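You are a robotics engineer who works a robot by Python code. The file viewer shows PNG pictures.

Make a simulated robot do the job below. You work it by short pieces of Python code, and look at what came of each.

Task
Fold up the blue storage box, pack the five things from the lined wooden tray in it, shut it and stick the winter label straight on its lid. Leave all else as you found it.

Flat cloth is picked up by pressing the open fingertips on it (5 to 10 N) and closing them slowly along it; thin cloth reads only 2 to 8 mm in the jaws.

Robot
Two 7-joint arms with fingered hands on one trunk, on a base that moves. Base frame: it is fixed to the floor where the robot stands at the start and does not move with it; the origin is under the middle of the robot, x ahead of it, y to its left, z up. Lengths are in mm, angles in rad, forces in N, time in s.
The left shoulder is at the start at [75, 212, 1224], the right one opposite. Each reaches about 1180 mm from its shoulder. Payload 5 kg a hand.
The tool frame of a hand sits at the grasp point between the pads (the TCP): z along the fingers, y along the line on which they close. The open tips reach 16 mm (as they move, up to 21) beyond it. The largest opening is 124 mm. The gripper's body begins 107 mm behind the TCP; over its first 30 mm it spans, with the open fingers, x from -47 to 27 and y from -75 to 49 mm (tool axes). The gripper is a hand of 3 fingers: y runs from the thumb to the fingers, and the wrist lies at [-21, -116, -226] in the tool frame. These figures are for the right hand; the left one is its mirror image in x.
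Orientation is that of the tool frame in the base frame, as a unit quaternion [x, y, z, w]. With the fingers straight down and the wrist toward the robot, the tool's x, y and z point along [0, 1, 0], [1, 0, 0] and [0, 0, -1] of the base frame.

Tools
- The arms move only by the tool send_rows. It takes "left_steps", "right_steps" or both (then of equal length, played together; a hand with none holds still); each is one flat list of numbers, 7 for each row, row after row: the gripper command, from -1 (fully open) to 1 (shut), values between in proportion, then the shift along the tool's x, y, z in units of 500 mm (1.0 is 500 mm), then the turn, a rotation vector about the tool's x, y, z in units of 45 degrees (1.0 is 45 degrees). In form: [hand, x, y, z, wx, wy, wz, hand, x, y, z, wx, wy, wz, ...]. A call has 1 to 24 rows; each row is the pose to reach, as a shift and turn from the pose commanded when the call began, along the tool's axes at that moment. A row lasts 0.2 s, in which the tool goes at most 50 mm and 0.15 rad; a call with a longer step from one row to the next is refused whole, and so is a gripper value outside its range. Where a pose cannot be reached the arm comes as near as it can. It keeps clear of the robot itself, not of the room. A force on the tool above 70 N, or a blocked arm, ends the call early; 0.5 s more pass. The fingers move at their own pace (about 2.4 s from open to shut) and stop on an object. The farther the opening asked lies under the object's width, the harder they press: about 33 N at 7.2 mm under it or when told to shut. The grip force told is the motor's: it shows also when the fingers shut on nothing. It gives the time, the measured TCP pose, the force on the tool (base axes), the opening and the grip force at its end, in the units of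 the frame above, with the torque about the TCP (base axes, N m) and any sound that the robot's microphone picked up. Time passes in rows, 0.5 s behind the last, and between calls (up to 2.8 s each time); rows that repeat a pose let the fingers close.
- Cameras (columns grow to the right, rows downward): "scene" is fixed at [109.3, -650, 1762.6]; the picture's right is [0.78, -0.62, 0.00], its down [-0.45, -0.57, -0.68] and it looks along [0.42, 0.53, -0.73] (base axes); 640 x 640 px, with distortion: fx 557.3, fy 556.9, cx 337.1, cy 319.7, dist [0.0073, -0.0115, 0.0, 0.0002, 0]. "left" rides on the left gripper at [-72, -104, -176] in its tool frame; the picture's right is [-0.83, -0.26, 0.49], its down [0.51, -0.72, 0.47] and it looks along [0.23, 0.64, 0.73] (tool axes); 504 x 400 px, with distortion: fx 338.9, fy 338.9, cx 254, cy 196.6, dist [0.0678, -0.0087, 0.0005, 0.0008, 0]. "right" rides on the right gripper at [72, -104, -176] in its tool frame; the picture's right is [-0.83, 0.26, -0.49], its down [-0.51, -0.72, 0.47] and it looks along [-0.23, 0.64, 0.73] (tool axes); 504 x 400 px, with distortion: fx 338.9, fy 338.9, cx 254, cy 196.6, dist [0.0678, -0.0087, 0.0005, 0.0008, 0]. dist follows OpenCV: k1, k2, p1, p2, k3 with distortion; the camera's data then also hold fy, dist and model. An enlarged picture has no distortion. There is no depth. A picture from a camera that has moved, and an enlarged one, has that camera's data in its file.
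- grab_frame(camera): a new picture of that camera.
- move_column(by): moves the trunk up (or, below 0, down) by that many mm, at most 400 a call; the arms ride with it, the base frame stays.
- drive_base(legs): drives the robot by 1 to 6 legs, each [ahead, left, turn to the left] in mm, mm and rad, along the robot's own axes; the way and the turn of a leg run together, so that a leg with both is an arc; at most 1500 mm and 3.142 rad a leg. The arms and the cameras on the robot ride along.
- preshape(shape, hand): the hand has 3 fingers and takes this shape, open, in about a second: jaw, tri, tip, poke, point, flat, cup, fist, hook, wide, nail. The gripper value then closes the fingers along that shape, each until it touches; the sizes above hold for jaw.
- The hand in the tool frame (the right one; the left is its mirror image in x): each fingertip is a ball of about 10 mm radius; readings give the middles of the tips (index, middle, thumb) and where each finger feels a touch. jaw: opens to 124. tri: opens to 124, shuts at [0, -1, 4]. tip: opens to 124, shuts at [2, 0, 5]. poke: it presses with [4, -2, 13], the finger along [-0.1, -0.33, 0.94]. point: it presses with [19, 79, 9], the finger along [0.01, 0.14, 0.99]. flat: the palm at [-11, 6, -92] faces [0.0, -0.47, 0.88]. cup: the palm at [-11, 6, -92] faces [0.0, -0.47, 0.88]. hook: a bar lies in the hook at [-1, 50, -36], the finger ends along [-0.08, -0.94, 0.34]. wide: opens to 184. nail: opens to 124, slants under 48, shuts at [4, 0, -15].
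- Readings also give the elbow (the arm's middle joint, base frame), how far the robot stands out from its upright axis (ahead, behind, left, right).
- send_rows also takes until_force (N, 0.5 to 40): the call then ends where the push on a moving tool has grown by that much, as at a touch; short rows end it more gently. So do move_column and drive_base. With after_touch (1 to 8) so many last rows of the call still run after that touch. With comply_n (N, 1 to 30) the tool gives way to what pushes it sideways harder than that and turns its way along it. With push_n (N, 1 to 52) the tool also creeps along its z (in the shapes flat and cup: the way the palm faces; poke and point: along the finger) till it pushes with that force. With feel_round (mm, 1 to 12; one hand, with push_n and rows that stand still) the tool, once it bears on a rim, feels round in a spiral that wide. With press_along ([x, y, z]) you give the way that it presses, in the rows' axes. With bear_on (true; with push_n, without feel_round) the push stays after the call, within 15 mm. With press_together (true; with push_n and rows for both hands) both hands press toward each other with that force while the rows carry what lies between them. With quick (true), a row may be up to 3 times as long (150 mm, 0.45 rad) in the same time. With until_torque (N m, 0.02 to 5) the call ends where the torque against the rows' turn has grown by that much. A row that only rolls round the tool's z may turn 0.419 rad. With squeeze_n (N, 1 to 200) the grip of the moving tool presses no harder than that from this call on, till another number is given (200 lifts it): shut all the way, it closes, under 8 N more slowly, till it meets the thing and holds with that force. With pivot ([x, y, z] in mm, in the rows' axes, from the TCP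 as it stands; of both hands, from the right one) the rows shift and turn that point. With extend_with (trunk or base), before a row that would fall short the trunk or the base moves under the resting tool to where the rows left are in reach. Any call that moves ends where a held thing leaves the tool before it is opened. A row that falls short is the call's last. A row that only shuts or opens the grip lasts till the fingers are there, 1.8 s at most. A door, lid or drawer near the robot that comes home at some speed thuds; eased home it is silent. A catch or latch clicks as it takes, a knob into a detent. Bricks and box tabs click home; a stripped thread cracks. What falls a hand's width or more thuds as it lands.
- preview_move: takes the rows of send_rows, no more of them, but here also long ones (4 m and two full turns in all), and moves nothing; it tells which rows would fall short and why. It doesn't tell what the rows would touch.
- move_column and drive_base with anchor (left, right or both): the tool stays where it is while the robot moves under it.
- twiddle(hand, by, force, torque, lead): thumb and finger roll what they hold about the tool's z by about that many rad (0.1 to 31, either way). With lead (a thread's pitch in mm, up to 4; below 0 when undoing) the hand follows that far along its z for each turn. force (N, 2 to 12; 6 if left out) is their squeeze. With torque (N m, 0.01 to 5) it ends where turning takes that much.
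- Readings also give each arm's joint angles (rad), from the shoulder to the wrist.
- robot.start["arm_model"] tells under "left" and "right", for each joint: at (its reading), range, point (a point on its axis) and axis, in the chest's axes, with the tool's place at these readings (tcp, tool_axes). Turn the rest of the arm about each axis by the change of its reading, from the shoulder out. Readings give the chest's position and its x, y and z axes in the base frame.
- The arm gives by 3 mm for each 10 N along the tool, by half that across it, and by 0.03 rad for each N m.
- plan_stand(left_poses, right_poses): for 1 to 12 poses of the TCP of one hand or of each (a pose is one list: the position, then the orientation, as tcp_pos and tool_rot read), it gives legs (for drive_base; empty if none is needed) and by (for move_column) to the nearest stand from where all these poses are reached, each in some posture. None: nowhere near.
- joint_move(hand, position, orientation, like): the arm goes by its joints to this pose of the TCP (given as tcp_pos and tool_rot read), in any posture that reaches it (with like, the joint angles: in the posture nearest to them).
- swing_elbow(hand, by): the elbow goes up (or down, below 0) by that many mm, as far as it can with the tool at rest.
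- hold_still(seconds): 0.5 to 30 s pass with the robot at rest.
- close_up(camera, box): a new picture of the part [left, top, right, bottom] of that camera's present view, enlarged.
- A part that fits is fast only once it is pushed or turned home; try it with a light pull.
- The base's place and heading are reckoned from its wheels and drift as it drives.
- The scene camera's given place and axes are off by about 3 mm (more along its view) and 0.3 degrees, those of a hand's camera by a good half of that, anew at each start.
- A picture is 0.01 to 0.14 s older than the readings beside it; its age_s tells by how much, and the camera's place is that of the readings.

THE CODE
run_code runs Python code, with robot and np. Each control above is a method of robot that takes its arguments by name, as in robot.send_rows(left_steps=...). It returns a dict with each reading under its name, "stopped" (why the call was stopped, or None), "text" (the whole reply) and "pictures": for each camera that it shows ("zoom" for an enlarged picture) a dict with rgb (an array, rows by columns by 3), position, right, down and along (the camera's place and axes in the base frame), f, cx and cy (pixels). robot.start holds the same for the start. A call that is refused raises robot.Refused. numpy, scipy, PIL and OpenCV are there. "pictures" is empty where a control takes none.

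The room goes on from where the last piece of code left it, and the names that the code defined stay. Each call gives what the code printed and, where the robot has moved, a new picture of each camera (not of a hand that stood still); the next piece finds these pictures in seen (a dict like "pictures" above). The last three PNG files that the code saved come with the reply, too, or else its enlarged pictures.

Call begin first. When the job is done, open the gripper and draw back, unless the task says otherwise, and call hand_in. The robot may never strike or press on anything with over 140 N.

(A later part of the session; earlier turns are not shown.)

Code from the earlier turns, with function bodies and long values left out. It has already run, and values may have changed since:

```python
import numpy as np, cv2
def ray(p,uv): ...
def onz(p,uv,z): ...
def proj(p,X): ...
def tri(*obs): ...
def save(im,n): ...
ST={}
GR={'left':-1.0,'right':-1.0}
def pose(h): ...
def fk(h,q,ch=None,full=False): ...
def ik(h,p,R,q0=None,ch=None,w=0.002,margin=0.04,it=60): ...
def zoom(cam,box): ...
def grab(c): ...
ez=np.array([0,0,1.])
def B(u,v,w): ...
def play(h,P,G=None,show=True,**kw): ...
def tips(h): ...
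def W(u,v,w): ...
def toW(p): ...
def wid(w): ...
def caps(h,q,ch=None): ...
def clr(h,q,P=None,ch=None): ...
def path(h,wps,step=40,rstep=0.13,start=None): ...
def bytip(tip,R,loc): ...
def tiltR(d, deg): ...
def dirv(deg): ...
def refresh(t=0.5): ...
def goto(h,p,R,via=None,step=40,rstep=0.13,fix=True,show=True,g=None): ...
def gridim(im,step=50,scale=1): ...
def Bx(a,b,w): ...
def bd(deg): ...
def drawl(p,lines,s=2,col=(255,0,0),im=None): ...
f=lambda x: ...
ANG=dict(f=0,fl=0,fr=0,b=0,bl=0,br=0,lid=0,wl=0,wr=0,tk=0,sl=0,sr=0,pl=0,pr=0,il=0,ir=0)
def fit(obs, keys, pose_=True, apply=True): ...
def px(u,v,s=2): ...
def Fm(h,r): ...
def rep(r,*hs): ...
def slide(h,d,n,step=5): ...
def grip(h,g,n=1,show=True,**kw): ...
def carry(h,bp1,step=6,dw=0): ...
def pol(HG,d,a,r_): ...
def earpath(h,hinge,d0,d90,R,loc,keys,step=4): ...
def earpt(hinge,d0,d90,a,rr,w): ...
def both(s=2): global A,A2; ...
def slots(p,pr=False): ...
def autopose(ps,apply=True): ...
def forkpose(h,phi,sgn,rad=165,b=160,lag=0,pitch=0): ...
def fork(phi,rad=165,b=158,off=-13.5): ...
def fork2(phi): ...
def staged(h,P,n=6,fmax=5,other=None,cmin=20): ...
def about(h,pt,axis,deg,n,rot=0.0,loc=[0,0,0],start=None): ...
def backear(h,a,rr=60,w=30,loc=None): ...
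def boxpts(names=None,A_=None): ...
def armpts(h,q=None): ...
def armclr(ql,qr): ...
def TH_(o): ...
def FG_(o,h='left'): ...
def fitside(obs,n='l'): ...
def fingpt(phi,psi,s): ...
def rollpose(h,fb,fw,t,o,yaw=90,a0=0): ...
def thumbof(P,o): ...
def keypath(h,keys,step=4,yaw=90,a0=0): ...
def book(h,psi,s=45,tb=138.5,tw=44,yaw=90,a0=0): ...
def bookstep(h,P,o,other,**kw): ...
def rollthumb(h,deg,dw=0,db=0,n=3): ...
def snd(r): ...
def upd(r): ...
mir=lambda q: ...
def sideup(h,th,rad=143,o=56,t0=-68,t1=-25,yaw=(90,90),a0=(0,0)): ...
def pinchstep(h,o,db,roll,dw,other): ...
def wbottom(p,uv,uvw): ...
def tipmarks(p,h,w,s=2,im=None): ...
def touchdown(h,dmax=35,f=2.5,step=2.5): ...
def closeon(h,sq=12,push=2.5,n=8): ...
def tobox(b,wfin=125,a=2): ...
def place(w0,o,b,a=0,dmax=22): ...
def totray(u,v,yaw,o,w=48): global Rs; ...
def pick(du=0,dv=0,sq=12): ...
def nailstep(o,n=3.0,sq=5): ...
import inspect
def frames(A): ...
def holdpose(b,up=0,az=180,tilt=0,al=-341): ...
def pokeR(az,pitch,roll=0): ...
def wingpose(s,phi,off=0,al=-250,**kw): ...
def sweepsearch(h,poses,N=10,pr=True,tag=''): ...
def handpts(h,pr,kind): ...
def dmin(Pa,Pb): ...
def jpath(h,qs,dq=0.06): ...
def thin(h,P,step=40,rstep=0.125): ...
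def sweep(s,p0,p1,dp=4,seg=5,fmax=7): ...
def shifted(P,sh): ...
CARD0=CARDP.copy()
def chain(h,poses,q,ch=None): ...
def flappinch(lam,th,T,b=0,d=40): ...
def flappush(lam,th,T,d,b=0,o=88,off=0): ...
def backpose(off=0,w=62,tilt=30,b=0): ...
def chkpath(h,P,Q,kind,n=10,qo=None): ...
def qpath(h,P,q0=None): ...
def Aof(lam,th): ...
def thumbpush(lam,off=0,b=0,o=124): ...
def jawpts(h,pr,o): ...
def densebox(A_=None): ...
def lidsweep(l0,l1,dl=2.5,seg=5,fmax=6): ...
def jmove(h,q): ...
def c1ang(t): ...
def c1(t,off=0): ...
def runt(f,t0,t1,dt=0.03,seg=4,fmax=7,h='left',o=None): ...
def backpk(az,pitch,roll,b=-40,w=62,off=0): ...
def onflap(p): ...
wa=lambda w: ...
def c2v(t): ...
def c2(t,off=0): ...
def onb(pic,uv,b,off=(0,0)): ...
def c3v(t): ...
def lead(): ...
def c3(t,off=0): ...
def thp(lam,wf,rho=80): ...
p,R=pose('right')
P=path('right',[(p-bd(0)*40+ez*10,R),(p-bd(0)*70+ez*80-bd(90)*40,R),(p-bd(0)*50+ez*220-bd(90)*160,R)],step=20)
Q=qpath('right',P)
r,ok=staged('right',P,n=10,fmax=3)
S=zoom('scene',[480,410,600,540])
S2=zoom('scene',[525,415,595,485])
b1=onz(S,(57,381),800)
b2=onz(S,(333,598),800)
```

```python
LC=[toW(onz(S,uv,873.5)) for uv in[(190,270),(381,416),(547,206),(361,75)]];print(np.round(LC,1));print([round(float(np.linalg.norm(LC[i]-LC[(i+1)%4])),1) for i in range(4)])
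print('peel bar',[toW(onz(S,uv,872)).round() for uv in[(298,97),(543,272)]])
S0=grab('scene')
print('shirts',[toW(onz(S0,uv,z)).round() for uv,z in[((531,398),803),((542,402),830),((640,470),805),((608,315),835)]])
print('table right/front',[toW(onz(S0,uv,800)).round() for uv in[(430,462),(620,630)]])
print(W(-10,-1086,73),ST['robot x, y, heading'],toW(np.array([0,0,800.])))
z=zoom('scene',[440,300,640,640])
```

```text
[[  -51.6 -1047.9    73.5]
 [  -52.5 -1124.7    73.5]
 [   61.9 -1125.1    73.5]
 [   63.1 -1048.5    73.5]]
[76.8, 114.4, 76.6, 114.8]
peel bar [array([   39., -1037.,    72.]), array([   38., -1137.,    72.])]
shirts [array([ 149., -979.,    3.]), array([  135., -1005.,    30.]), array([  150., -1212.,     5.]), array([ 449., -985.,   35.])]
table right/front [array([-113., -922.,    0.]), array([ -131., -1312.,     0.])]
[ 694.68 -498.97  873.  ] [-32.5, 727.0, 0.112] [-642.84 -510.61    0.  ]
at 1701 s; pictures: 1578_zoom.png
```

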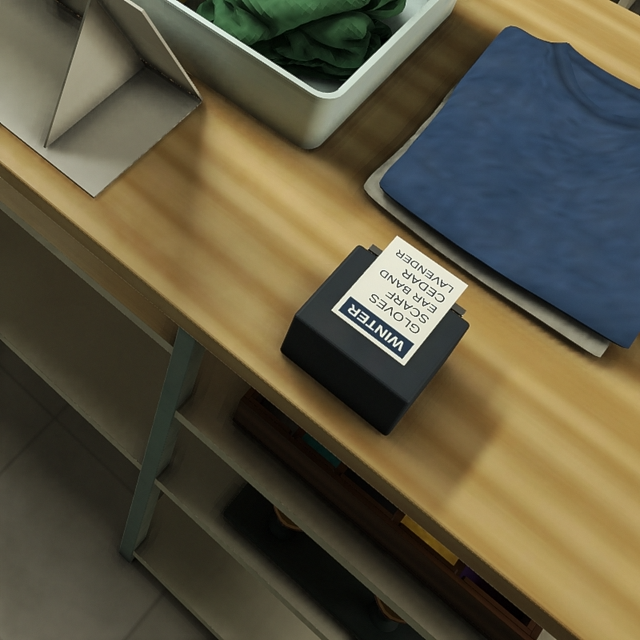

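```python
refresh();print(ST['robot x, y, heading'],toW(np.array([*ST['robot x, y, heading'][:2],800.])),ST['stands out'],ST['right_joint angles'],ST['left_joint angles'])
cur=toW(np.array([*ST['robot x, y, heading'][:2],800.]))
def pickp(T=75,back=0,up=0): return (W(57+back,-1086,74+up),tiltR(dirv(0),T))
for ru in (-560,-500,-450):
    for rv in (-700,-800,-900,-1000):
        sh=B(cur[0]-ru,cur[1]-rv,0);CARDP=CARD0+sh
        c=chain('right',shifted([pickp(70,50,120),pickp(75,45,10),pickp()],sh),[1.9,0.4,-1.86,1.6,2.0,-1.4,1.2])
        print(ru,rv,*c,toW(fk('right',c[5],full=True)[2][3]-sh).round())
CARDP=CARD0
for ru,rv in ((-596,213),(-520,213),(-520,130),(-470,180)):
    sh=B(cur[0]-ru,cur[1]-rv,0);CARDP=CARD0+sh
    print('place',ru,rv,*chain('right',shifted([(Bx(50,20,220),tiltR(bd(0),72)),(Bx(50,20,118),tiltR(bd(0),72)),(Bx(90,20,118),tiltR(bd(0),60))],sh),[1.9,0.4,-1.86,1.6,2.0,-1.4,1.2]))
CARDP=CARD0
```

```text
[-32.5, 727.0, 0.112] [-591.7   215.32    0.  ] [789.0, 260.0, 451.0, 760.0] [1.691, 1.412, -1.651, 2.299, 1.731, -0.681, -1.162] [1.883, 0.401, -1.927, 1.752, 1.058, -1.203, 1.583]
-560 -700 0.1 0.24 0.34 (285, 'cam') [ 1.74  0.63 -1.99  0.9   1.95 -1.77  0.22] [ 1.58  0.61 -2.01  0.86  1.96 -1.69  0.19] [ -139. -1159.   461.]
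-560 -800 0.2 0.27 0.29 (285, 'cam') [ 1.75  0.56 -1.96  1.    2.   -1.74  0.38] [ 1.59  0.54 -2.    0.96  1.99 -1.66  0.35] [ -122. -1229.   463.]
-560 -900 0.2 0.29 0.28 (285, 'cam') [ 1.74  0.46 -1.94  1.03  2.04 -1.72  0.51] [ 1.58  0.44 -1.98  0.99  2.03 -1.64  0.49] [ -103. -1285.   455.]
-560 -1000 0.0 0.29 0.29 (285, 'cam') [ 1.72  0.33 -1.92  0.99  2.07 -1.7   0.61] [ 1.57  0.3  -1.96  0.96  2.06 -1.63  0.58] [  -85. -1321.   447.]
-500 -700 0.2 0.33 0.23 (285, 'cam') [ 1.78  0.78 -2.    1.19  1.94 -1.72  0.35] [ 1.62  0.75 -2.04  1.15  1.94 -1.62  0.32] [ -114. -1214.   483.]
-500 -800 0.0 0.36 0.21 (285, 'cam') [ 1.78  0.69 -1.98  1.27  1.99 -1.68  0.51] [ 1.62  0.66 -2.02  1.23  1.97 -1.59  0.48] [  -88. -1279.   479.]
-500 -900 0.2 0.38 0.21 (285, 'cam') [ 1.77  0.58 -1.95  1.29  2.03 -1.65  0.64] [ 1.61  0.55 -2.    1.25  2.01 -1.56  0.61] [  -62. -1333.   471.]
-500 -1000 0.0 0.39 0.22 (285, 'cam') [ 1.75  0.44 -1.93  1.26  2.07 -1.63  0.75] [ 1.59  0.41 -1.97  1.22  2.04 -1.54  0.71] [  -37. -1371.   459.]
-450 -700 0.1 0.39 0.2 (285, 'cam') [ 1.81  0.88 -2.01  1.38  1.93 -1.68  0.43] [ 1.64  0.85 -2.06  1.33  1.92 -1.57  0.4 ] [  -94. -1250.   494.]
-450 -800 0.0 0.42 0.19 (285, 'cam') [ 1.8   0.78 -1.99  1.45  1.97 -1.64  0.59] [ 1.63  0.75 -2.04  1.4   1.95 -1.54  0.56] [  -63. -1314.   486.]
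-450 -900 0.2 0.44 0.19 (285, 'cam') [ 1.78  0.66 -1.96  1.47  2.02 -1.6   0.73] [ 1.62  0.63 -2.02  1.43  1.99 -1.5   0.7 ] [  -30. -1367.   478.]
-450 -1000 0.3 0.46 0.19 (285, 'cam') [ 1.77  0.51 -1.93  1.45  2.06 -1.57  0.85] [ 1.6   0.48 -1.99  1.4   2.02 -1.48  0.81] [    1. -1403.   465.]
place -596 213 0.1 0.19 0.31 (366, 'upper') [ 1.7   0.1  -1.91  0.64  2.07 -1.85  0.46] [ 1.62  0.04 -1.96  0.5   1.99 -1.61  0.36]
place -520 213 0.2 0.36 0.15 (285, 'upper') [ 1.75  0.29 -1.91  1.1   2.1  -1.72  0.69] [ 1.68  0.26 -1.95  1.02  1.95 -1.49  0.63]
place -520 130 0.3 0.35 0.16 (268, 'upper') [ 1.73  0.15 -1.89  0.99  2.12 -1.73  0.73] [ 1.66  0.11 -1.94  0.91  1.98 -1.5   0.67]
place -470 180 0.1 0.43 0.14 (255, 'upper') [ 1.76  0.32 -1.9   1.27  2.11 -1.66  0.82] [ 1.69  0.29 -1.95  1.21  1.94 -1.44  0.78]
at 1702 s; pictures: scene
```

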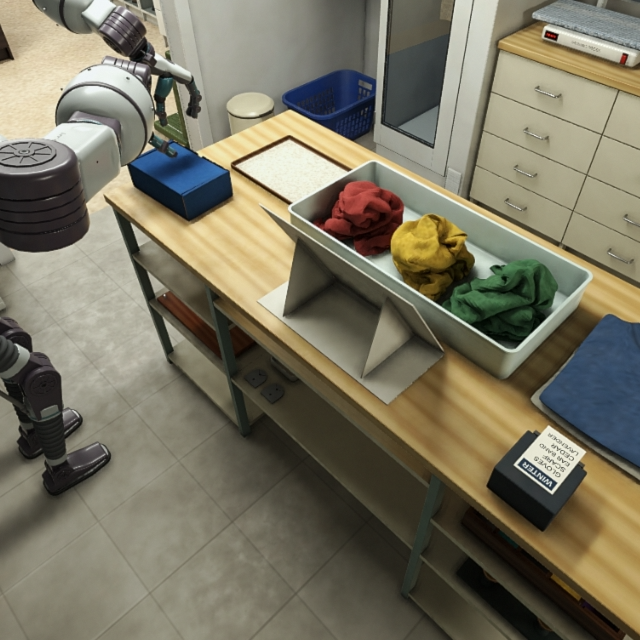

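```python
PLp=(W(20,380,420),tiltR(dirv(-80),-25))
p,R=pose('left');P=path('left',[(p+B(0,60,120),R),PLp],step=30);Q=qpath('left',P);chkpath('left',P,Q,'jaw')
GR['left']=1.0
r,ok=staged('left',P,n=24,fmax=4);print(ST['left_joint angles'])
PRp=(W(0,-20,400),tiltR(dirv(0),55))
qt,e,a=ik('right',*PRp,np.array([1.9,0.6,-1.8,1.5,2.0,-1.7,0.7]),margin=0.1);print(qt,e)
p,R=pose('right');P1=path('right',[(p+ez*90,R)],step=30);Q1=qpath('right',P1)
P2,Q2=jpath('right',[Q1[-1],qt],0.02);chkpath('right',P2,Q2,'jaw')
A=grab('left');save(cv2.resize(A['rgb'],None,fx=2,fy=2),'a.png')
```

```text
maxerr 0.1 [ 1.77  1.16 -1.52  1.89  2.41 -0.83 -0.98]
left hand-box 136.6 hand-card 466.3 low 219.0 arm-card (476, 'cam') arm-box (219, 'hand') arms (147, 'cam', 'hand') tcp [[43.0, 25.0, 236.0], [45.0, 61.0, 308.0], [34.0, 98.0, 347.0], [15.0, 137.0, 369.0], [-3.0, 175.0, 391.0], [-28.0, 227.0, 420.0]]
17 / 17 F [-0.5  0.2  0.3] []  772
[1.765, 1.152, -1.504, 1.892, 2.395, -0.829, -0.969]
[ 2.04  0.81 -1.8   1.6   1.96 -1.75  0.78] 0.0010317900321834075
maxerr 0.0 [ 1.82  1.42 -1.55  2.31  1.86 -0.83 -1.11]
right hand-box 248.0 hand-card 293.5 low 326.0 arm-card (278, 'fore2') arm-box (317, 'hand') arms (293, 'upper', 'upper') tcp [[-156.0, -160.0, 374.0], [-144.0, -172.0, 354.0], [-133.0, -180.0, 349.0], [-118.0, -182.0, 357.0], [-99.0, -179.0, 376.0], [-74.0, -171.0, 400.0]]
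at 1706 s; pictures: scene, left, a.png
```

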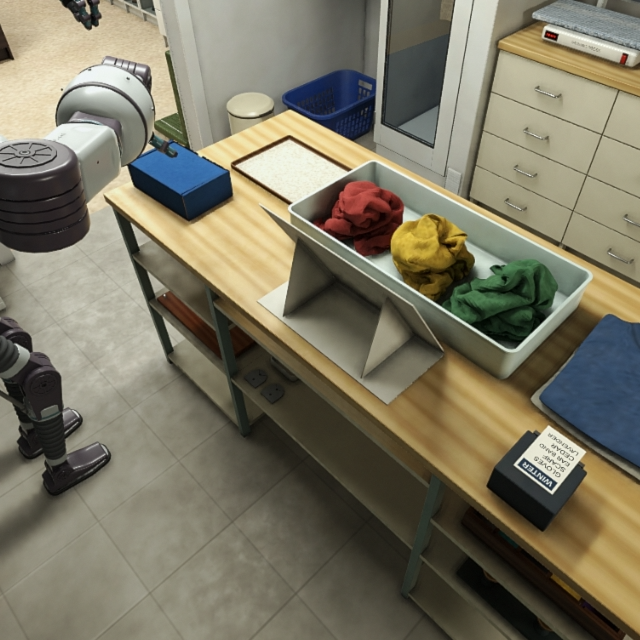

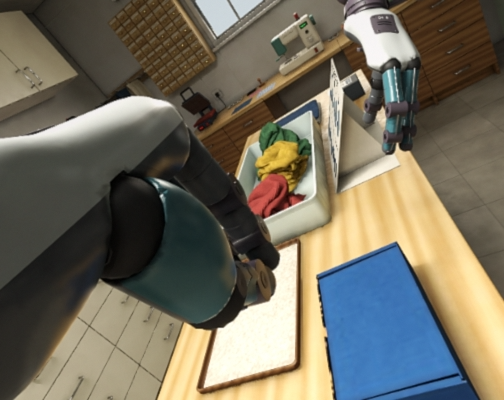

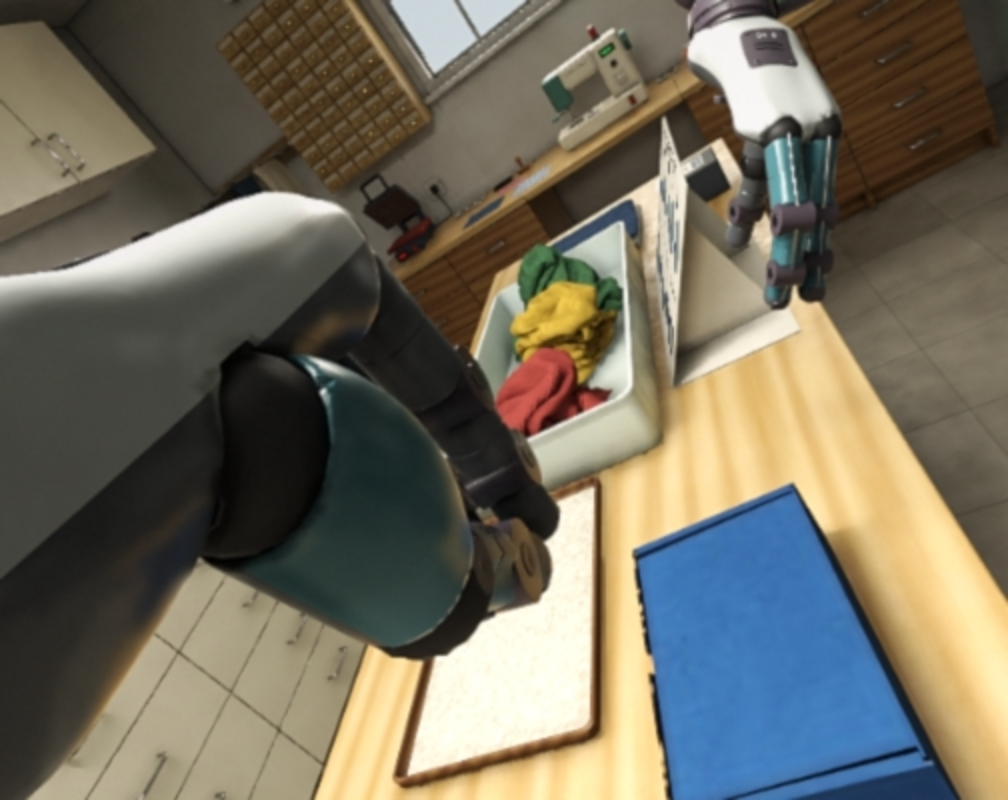

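```python
GR['right']=wid(34)
r,ok=staged('right',P1,n=24,fmax=4)
P2,Q2=jpath('right',[np.array(ST['right_joint angles']),qt],0.02);r,ok=staged('right',thin('right',P2),n=12,fmax=4);print(ST['right_joint angles'])
P=path('right',[(W(110,-40,390),tiltR(dirv(0),62))],step=30);Q=qpath('right',P)
r,ok=staged('right',P,n=12,fmax=4);print(ST['right_joint angles'],toW(ST['right_elbow']),toW(ST['left_elbow']))
def lowest(h): 
    return min(min(a[2],b[2])-r_-800 for n,a,b,r_ in caps(h,np.array(ST[h+'_joint angles']))),tips(h)[:,2].min()-810
print(lowest('left'),lowest('right'),CARDP[:,2].max()-800)
if min(*lowest('left'),*lowest('right'))>310:
    r=upd(robot.drive_base(legs=[[100,-430,0]]));print(r['stopped'],ST['robot x, y, heading'])
```

```text
3 / 3 F [-0.  -0.2  0.3] []  310
12 / 19 F [-0.1 -0.3 -0.1] []  283
19 / 19 F [ 0.1 -0.3  0.2] []  330
[2.08, 0.805, -1.869, 1.6, 1.988, -1.716, 0.768]
maxerr 0.0 [ 1.98  0.57 -1.89  1.06  2.02 -1.87  0.48]
4 / 4 F [ 0.4 -0.3  0.5] []  329
[1.976, 0.565, -1.894, 1.058, 2.023, -1.862, 0.468] [-154.39 -224.57  629.7 ] [-345.55  849.97  556.  ]
(np.float64(486.2518868495822), np.float64(405.2947768532865)) (np.float64(382.4488287495092), np.float64(350.0846281587003)) 265.0
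None [112.5, 309.2, 0.113]
at 1719 s; pictures: scene, right, left
```

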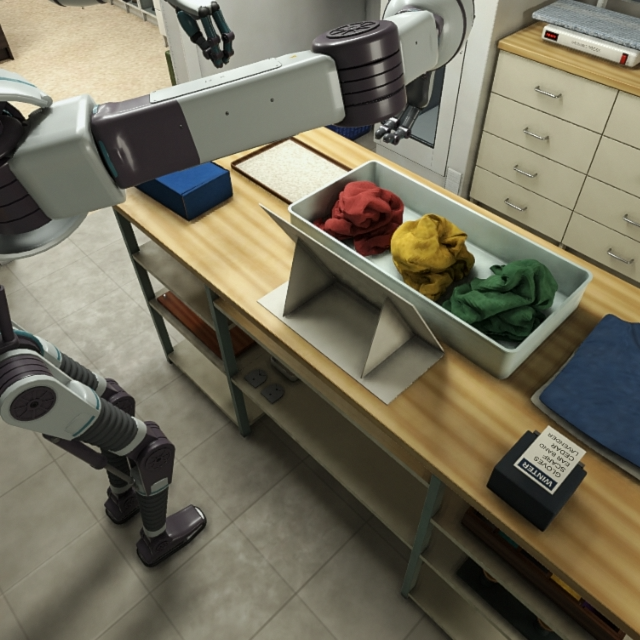

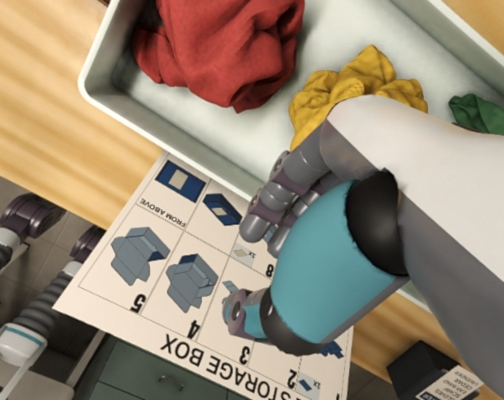

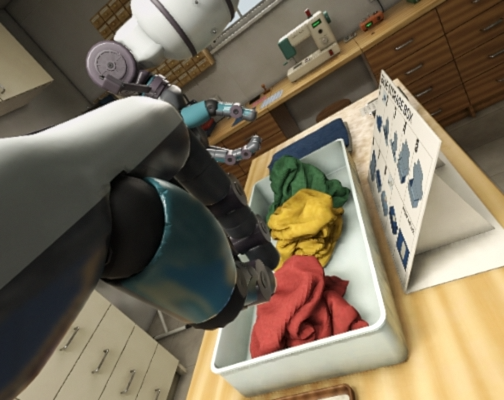

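```python
Z=zoom('right',[130,140,290,290]);im=cv2.rotate(Z['rgb'],cv2.ROTATE_180);save(cv2.resize(im,None,fx=2,fy=2,interpolation=cv2.INTER_CUBIC),'a.png')
Z2=zoom('right',[140,148,222,222]);save(gridim(cv2.resize(Z2['rgb'],None,fx=2,fy=2,interpolation=cv2.INTER_CUBIC)),'b.png')
```

```text
at 1719 s; pictures: a.png, b.png
```

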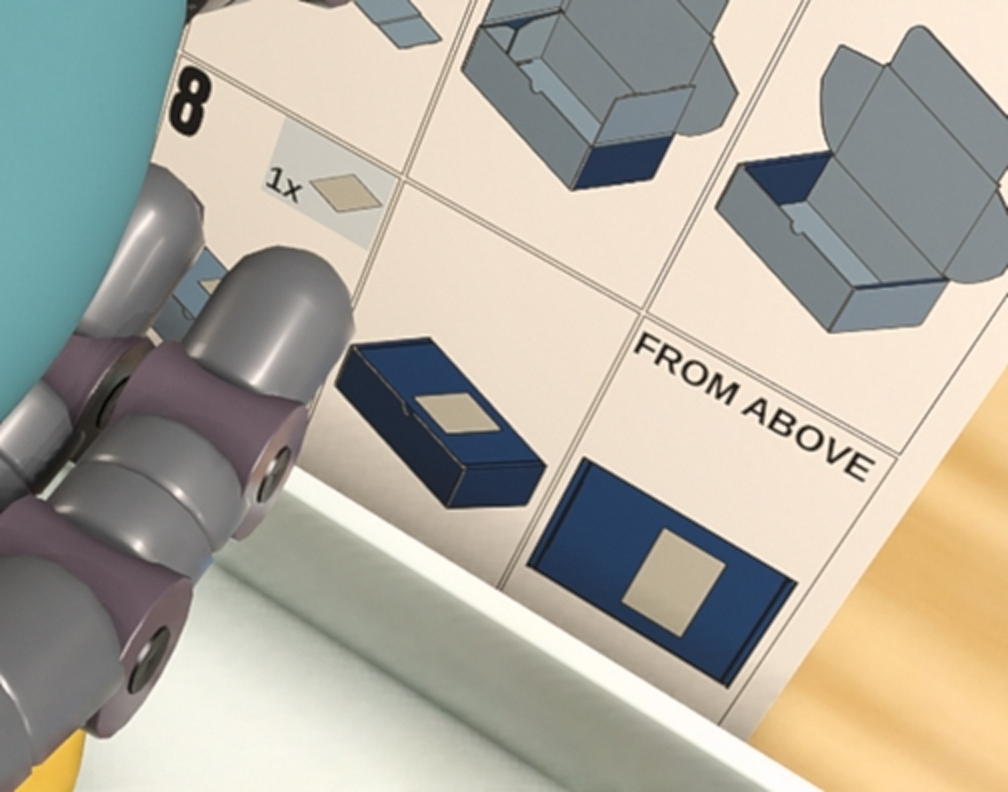

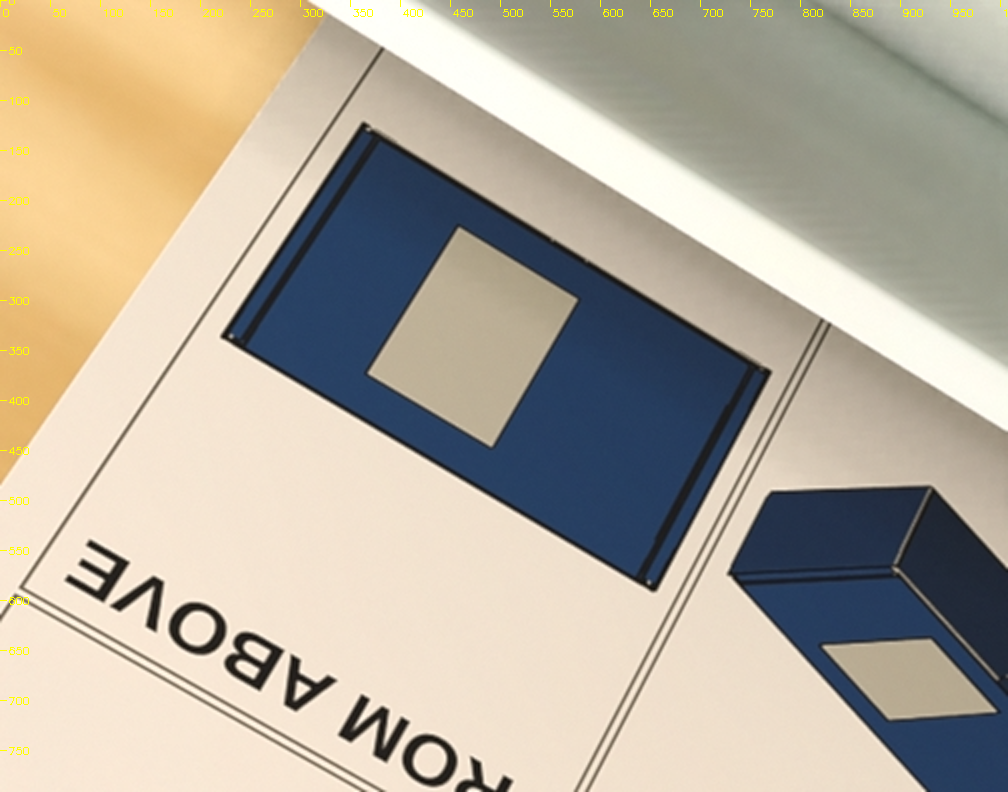

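```python
Hm=cv2.getPerspectiveTransform(np.float32([(364,124),(770,372),(655,590),(222,337)]),np.float32([(83.5,128.5),(83.5,-128.5),(-83.5,-128.5),(-83.5,128.5)]))
LL=cv2.perspectiveTransform(np.float32([[(458,226),(578,299),(493,448),(366,373)]]),Hm)[0];print(LL.round(1),LL.mean(0))
r=upd(robot.drive_base(legs=[[0,-425,0]]));print(r['stopped'],ST['robot x, y, heading'],toW(np.array([*ST['robot x, y, heading'][:2],800.])))
print(toW(pose('right')[0]),toW(pose('left')[0]),lowest('left'),lowest('right'))
```

```text
[[ 57.2  58.1]
 [ 57.1 -16.7]
 [-57.4 -17.7]
 [-57.3  58.1]] [-0.07 20.48]
None [157.7, -118.3, 0.116] [-499.75 -646.22    0.  ]
[ 206.56 -905.48  386.8 ] [ 117.27 -485.46  422.3 ] (np.float64(486.4610266878749), np.float64(407.9106142984906)) (np.float64(381.9762125905115), np.float64(350.1567533497082))
at 1723 s; pictures: scene, right, left
```

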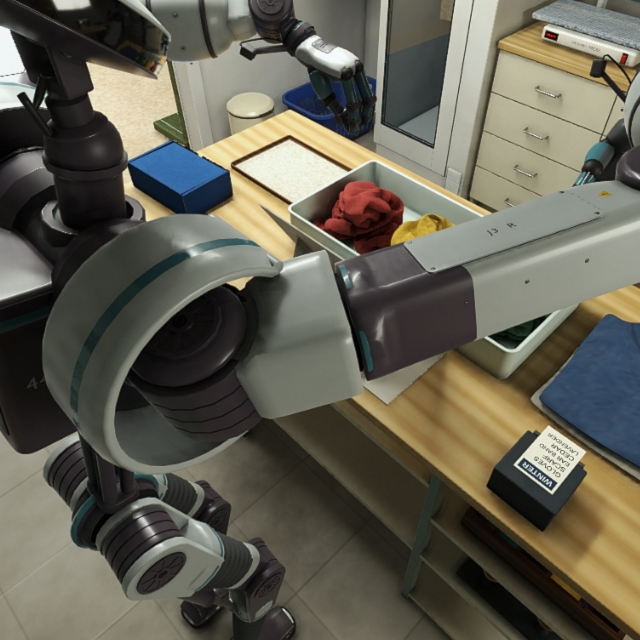

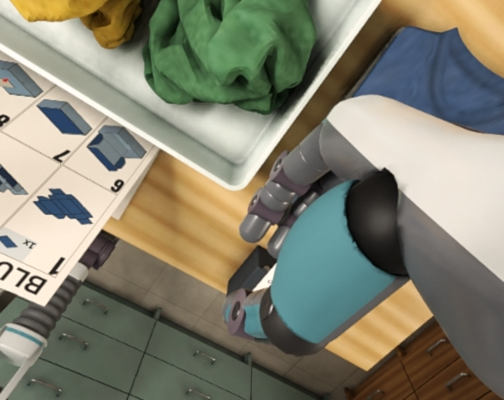

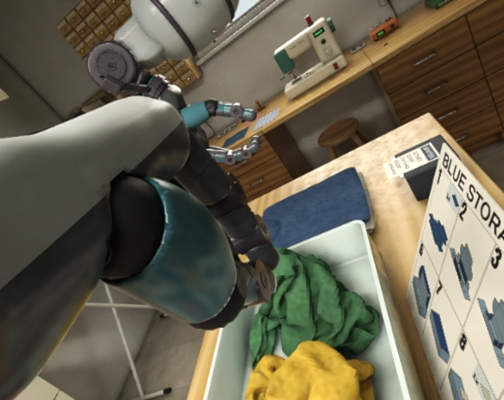

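```python
Wp=[(W(170,-1100,330),tiltR(dirv(0),65)),(W(120,-1150,180),tiltR(dirv(0),70))]
P=path('right',Wp,step=30);Q=qpath('right',P);print(min(clr('right',q) for q in Q),[float(q[3].round(2)) for q in Q[::3]])
r,ok=staged('right',P,n=8,fmax=4);rep(r,'right');print(ST['right_joint angles'],toW(pose('right')[0]))
LAB=np.array([W(*x) for x in LC])
def labwire(): return [np.array(list(LAB)+[LAB[0]])]
def bbox(pic,P,m=12):
    uv=proj(pic,np.array(P));lo=uv.min(0)-m;hi=uv.max(0)+m;h,w=pic['rgb'].shape[:2]
    return [max(0,lo[0]),max(0,lo[1]),min(w,hi[0]),min(h,hi[1])]
A=grab('left');A2=grab('right')
ZL=zoom('left',bbox(A,LAB,20));ZR=zoom('right',bbox(A2,LAB,25))
save(gridim(drawl(ZL,labwire())),'a.png');save(gridim(drawl(ZR,labwire())),'b.png')
```

```text
maxerr 0.0 [ 1.74  0.8  -2.02  0.96  1.89 -1.75  0.1 ]
(353, 'hand') [1.06, 1.06, 1.0, 1.0, 0.96]
8 / 13 F [ 0.1 -0.1 -0.5] []  407
13 / 13 F [-0.   0.1 -0.7] []  393
right tcp [  -30.4 -1308.8   176.7] tips [[-25.7, -1300.6, 150.0], [-26.6, -1323.6, 149.3], [-42.6, -1307.9, 202.8]] F [-0.   0.1 -0.7] w 33.6 clr (393, 'upper')
[1.74, 0.806, -2.016, 0.956, 1.888, -1.74, 0.098] [  120.   -1152.08   176.7 ]
at 1727 s; pictures: scene, right, a.png, b.png
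```

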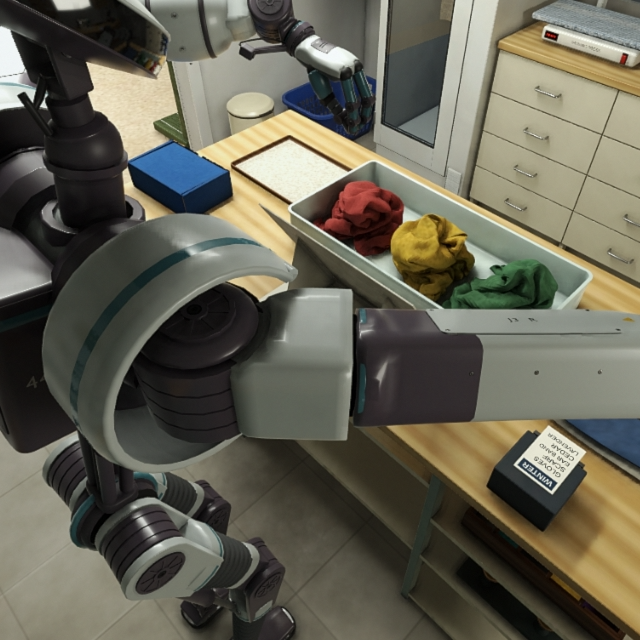

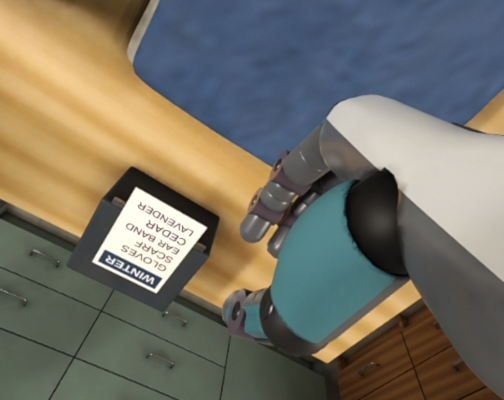

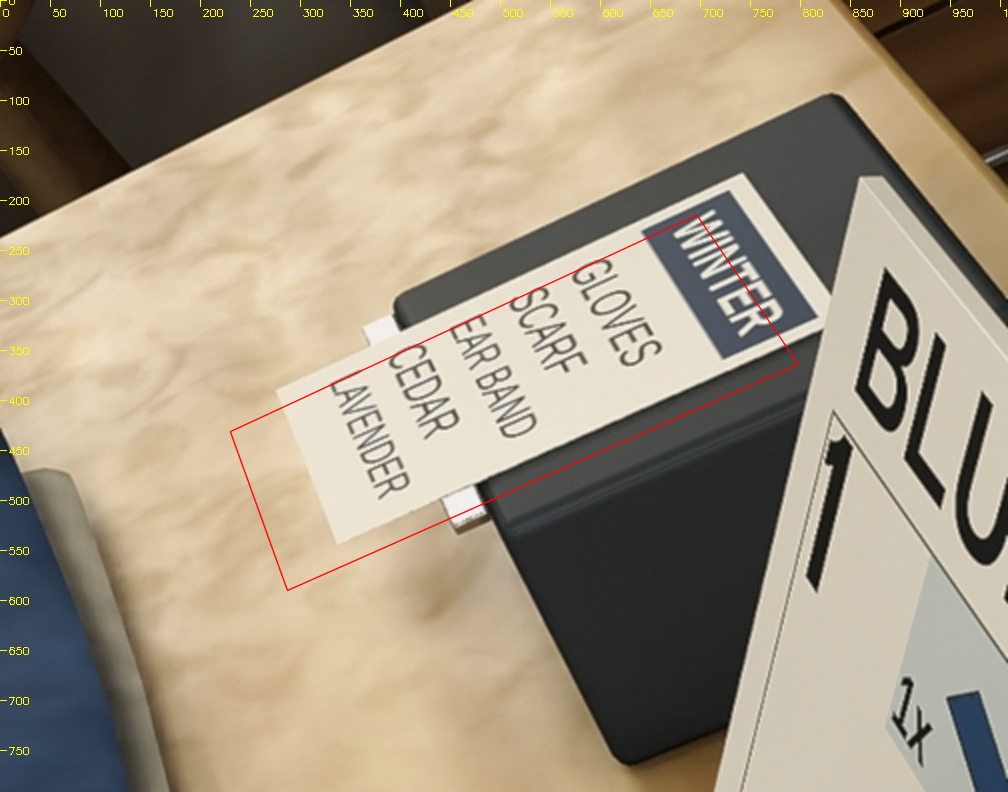

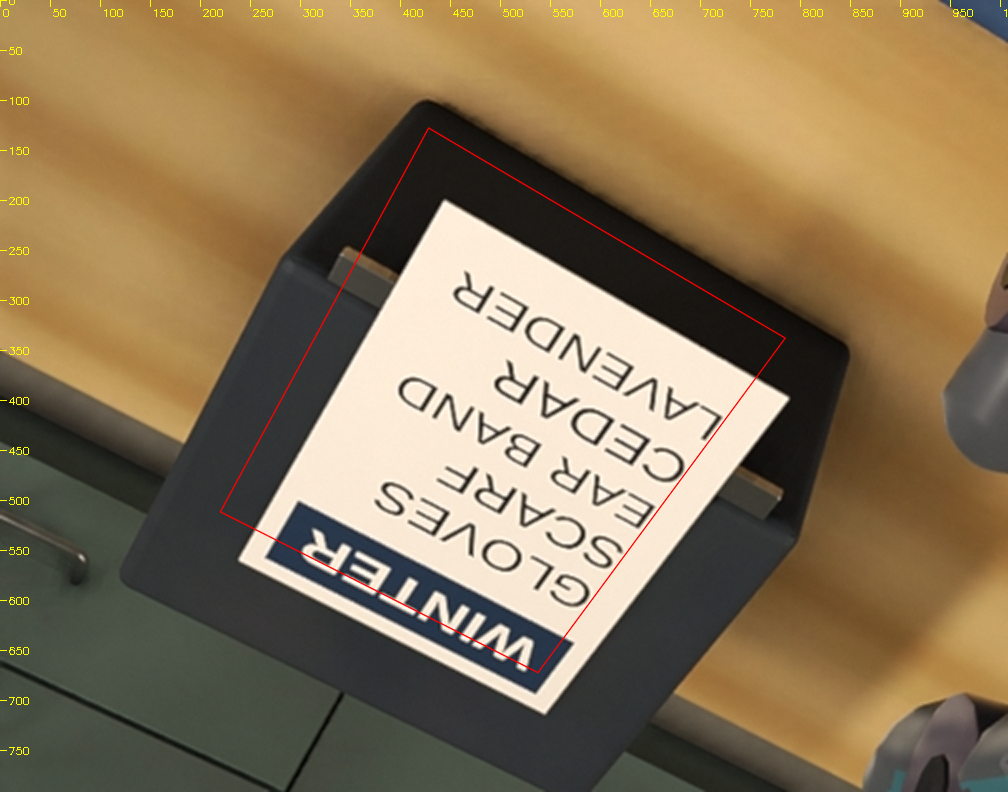

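```python
for n,a_,b_ in (('far-right',(276,390),(790,397)),('far-left',(335,543),(443,199)),('near-right',(743,173),(546,715)),('bar left',(456,523),(341,257)),('bar right',(363,327),(783,496))):
    X,e=tri((ZL,px(*a_)),(ZR,px(*b_)));print(n,toW(X).round(1),e)
for z in (871,873.5,876):
    L2=[toW(onz(ZR,px(*uv),z)) for uv in[(238,560),(546,715),(790,397),(443,199)]];print(z,np.round(L2,1)[:,:2].tolist(),[round(float(np.linalg.norm(L2[i]-L2[(i+1)%4])),1) for i in range(4)])
print('block bottom',[toW(onz(ZR,px(*uv),800)).round(1) for uv in[(425,98),(850,347)]],toW(onz(ZL,px(625,765),800)).round(1))
print('shirt',[toW(onz(A2,uv,z)).round() for uv,z in[((128,52),808),((135,68),825),((270,163),825)]])
```

```text
far-right [   48.8 -1133.5    73.1] [0.8, 0.8]
far-left [   50.1 -1057.1    73.8] [0.7, 0.7]
near-right [  -65.5 -1132.7    73.1] [0.7, 0.7]
bar left [   24.9 -1045.7    72.7] [0.7, 0.7]
bar right [   24.4 -1145.4    71.9] [0.9, 0.9]
871 [[-65.8, -1055.8], [-67.0, -1132.7], [48.1, -1133.6], [48.7, -1056.7]] [76.9, 115.1, 76.9, 114.5]
873.5 [[-62.8, -1056.1], [-64.0, -1132.2], [50.0, -1133.1], [50.6, -1056.9]] [76.2, 114.0, 76.2, 113.4]
876 [[-59.9, -1056.3], [-61.0, -1131.7], [51.9, -1132.5], [52.5, -1057.1]] [75.4, 112.9, 75.4, 112.4]
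block bottom [array([   17.9, -1036.6,     0. ]), array([   16.8, -1153. ,     0. ])] [   15.8 -1036.6     0. ]
shirt [array([ 130., -990.,    8.]), array([  128., -1005.,    25.]), array([  122., -1155.,    25.])]
at 1727 s; pictures: none, as the robot has not moved
```

```python
LAB=np.array([W(-65.3,-1056,73.2),W(-66,-1132.7,73.2),W(48.9,-1133.4,73.2),W(49.7,-1056.8,73.2)])
LYAW=-0.5
def lp(du=0,dw=0,T=68): return bytip(W(37.2+du,-1094.5,73.2+dw),tiltR(dirv(LYAW),T),[-2,-0.5,4.2])
GR['right']=wid(17)
P=path('right',[lp(30,70),lp(26,35)],step=15);r,ok=staged('right',P,n=8,fmax=3)
r=goto('right',*lp(26,35));print(toW(tips('right')).round(1))
A=grab('left');pts=list(LAB)+list(tips('right'))+[W(170,-1090,40),W(170,-1090,150)]
ZL=zoom('left',bbox(A,pts,8));save(gridim(drawl(ZL,labwire()+[np.array([W(u,-1090,w) for u in (20,180)]) for w in (30,50,70)]+[np.array([W(u,-1090,w) for w in (20,130)]) for u in (80,122,160)])),'a.png')
A2=grab('right');ZR=zoom('right',bbox(A2,list(LAB)+list(tips('right')),20));save(gridim(drawl(ZR,labwire())),'b.png')
```

```text
8 / 9 F [-0.  -0.2 -0.3] []  304
9 / 9 F [-0.1  0.5 -0.4] []  302
right tcp [  -78.7 -1246.9   110.6] tips [[-76.5, -1238.2, 92.1], [-77.5, -1262.0, 92.4], [-89.7, -1245.0, 126.9]] F [ 0.3 -0.2  0. ] w 16.1 clr (304, 'cam')
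[[   69.3 -1084.8    92.1]
 [   69.9 -1108.6    92.4]
 [   56.5 -1092.4   126.9]]
at 1731 s; pictures: scene, right, a.png, b.png
```

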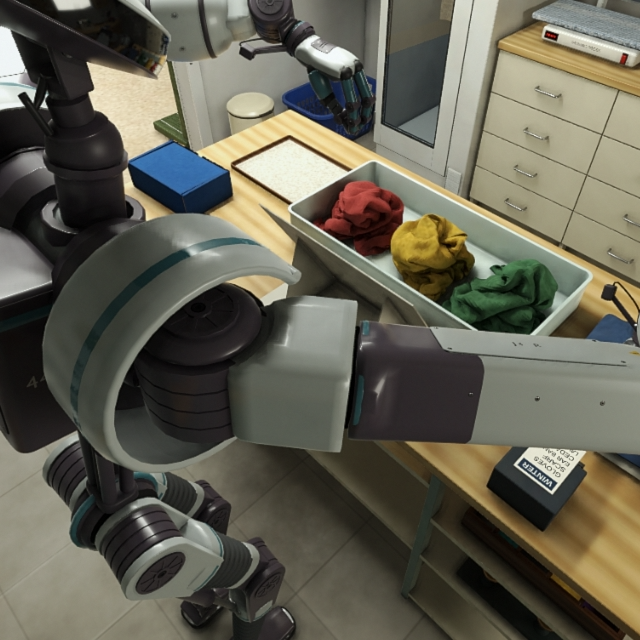

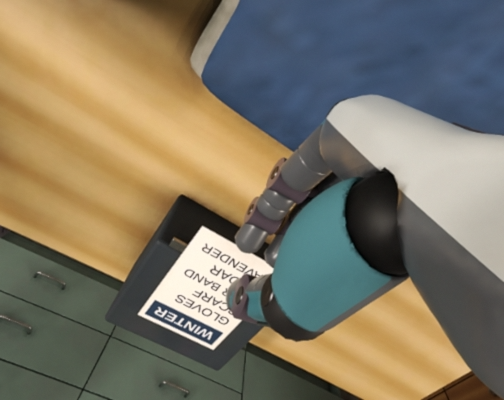

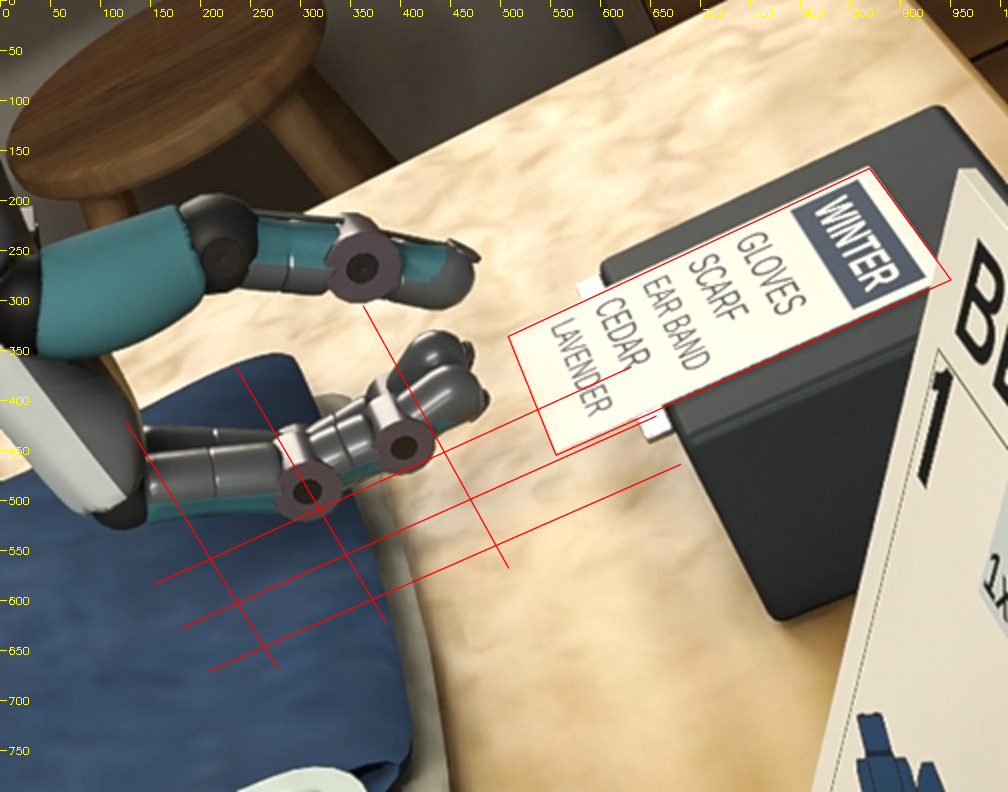

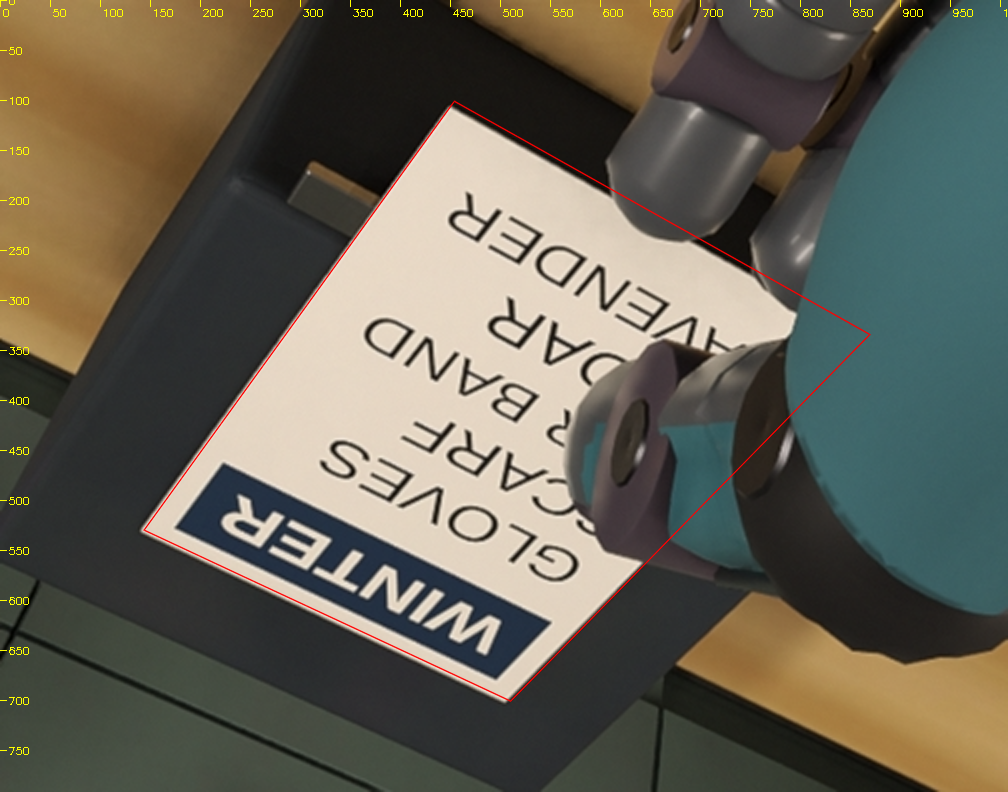

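```python
P=path('right',[lp(26,0,70)],step=6);r,ok=staged('right',P,n=3,fmax=2)
if ok:
    r=goto('right',*lp(26,0,70));print(toW(tips('right')).round(1))
    P=path('right',[lp(0,0,70)],step=3.5);r,ok=staged('right',P,n=3,fmax=2)
    r=goto('right',*lp(0,0,70));print(toW(tips('right')).round(1))
def views(m=8):
    global A,A2,ZL,ZR
    refresh();p,R=pose('right');pts=list(tips('right'))+[p+R@np.array([x,y,z],float) for x in(-42,42) for y,z in ((0,-20),(-45,110),(25,115))]
    A=grab('left');ZL=zoom('left',bbox(A,pts,m));save(gridim(drawl(ZL,labwire())),'a.png')
    A2=grab('right');ZR=zoom('right',bbox(A2,pts,m));save(gridim(drawl(ZR,labwire())),'b.png')
views()
```

```text
3 / 7 F [ 0.1  0.6 -0.1] []  299
6 / 7 F [-1.8 -0.3  6.4] ['right_touch: [-, [-16.0, 62.6, -41.4], -]']  294
halt None
at 1734 s; pictures: scene, right, a.png, b.png
```

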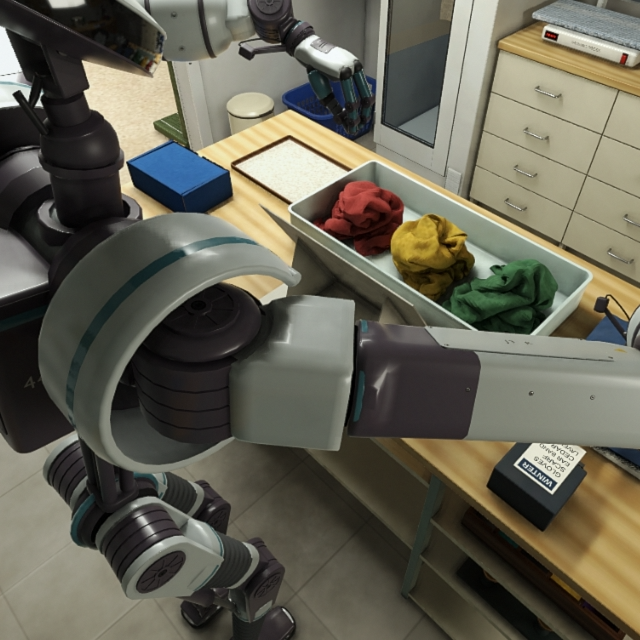

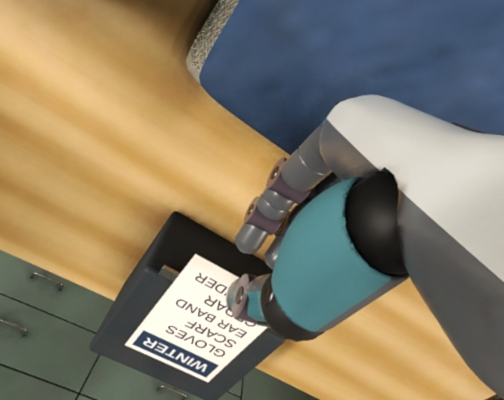

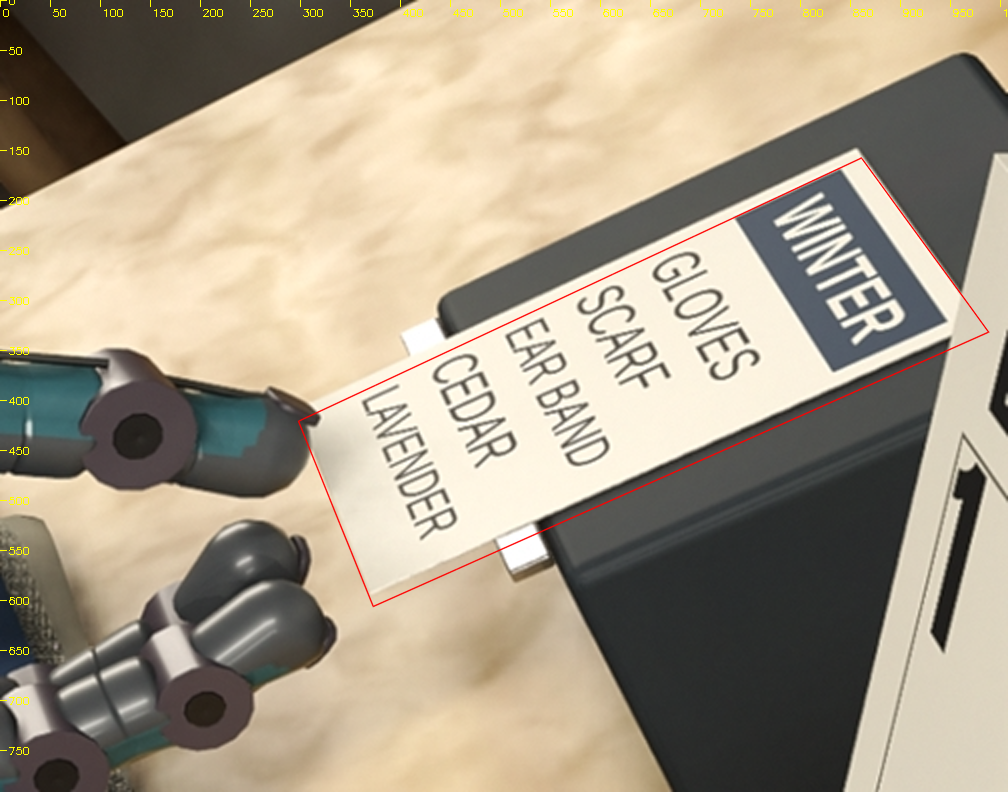

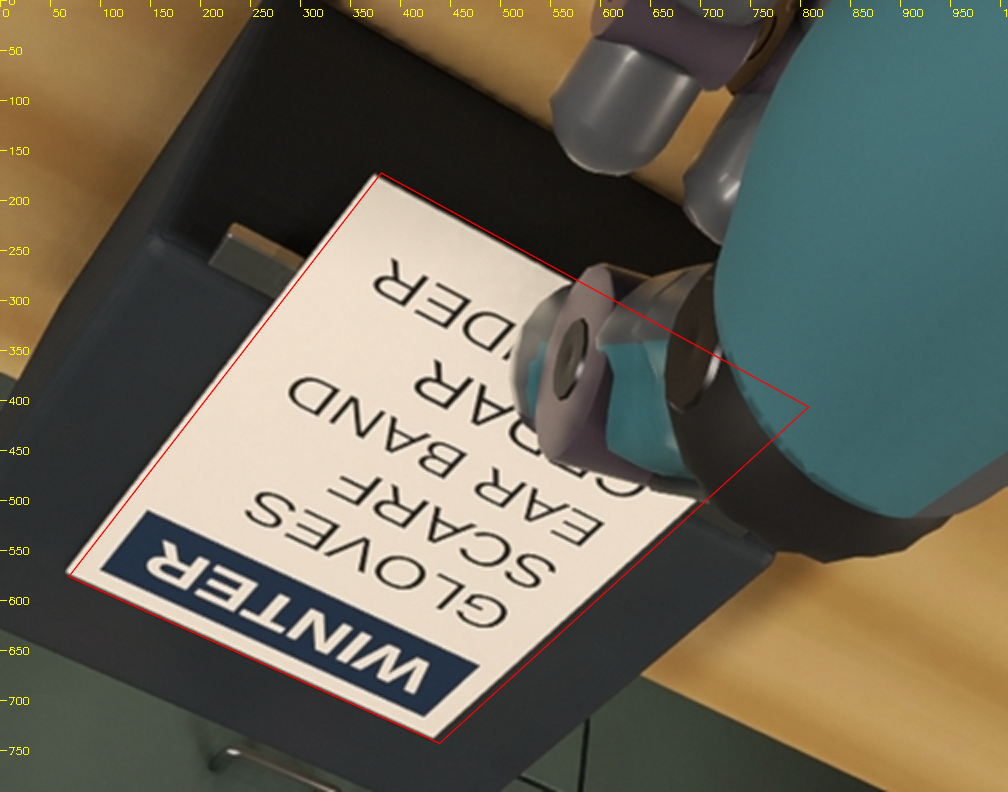

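```python
print(toW(tips('right')).round(1),ST['right_fingertips'])
fl=np.array(ST['right_fingertips']);FLc=np.array([-2,(fl[0,1]+fl[1,1])/2,4.5])
def lf(u,w,T): return bytip(W(u,-1094.5,w),tiltR(dirv(LYAW),T),FLc)
u0,_,w0_=toW(pose('right')[0]+pose('right')[1]@FLc)
P=path('right',[lf(u0,w0_+1.5,64),lf(u0-1,61,58)],step=3,rstep=0.04);r=play('right',P+[P[-1]]*2,show=False);rep(r,'right');print(toW(tips('right')).round(1))
if not r.get('right_touch'):
    P=path('right',[lf(45,60,59)],step=3);r,ok=staged('right',P,n=3,fmax=2);print(toW(tips('right')).round(1))
views()
```

```text
[[   67.7 -1083.1    61.1]
 [   68.3 -1108.     61.4]
 [   55.4 -1090.9    96.1]] [[8.9, 17.7, 5.4], [-16.0, 17.7, 4.7], [1.0, -19.3, 4.3]]
right tcp [  -82.  -1248.4    77.4] tips [[-76.7, -1239.8, 59.5], [-78.0, -1264.2, 59.5], [-95.5, -1246.4, 91.7]] F [0.1 0.2 0.1] w 15.7 clr (286, 'cam')
[[   69.2 -1086.4    59.5]
 [   69.5 -1110.8    59.5]
 [   50.9 -1094.3    91.7]]
3 / 9 F [ 0.1 -0.1 -0. ] []  280
6 / 9 F [-0.1  0.5  0. ] []  275
9 / 9 F [-0.  -0.2  0.3] []  274
[[   43.2 -1084.2    59.7]
 [   43.5 -1108.6    59.7]
 [   25.  -1092.1    92. ]]
at 1741 s; pictures: scene, right, a.png, b.png
```

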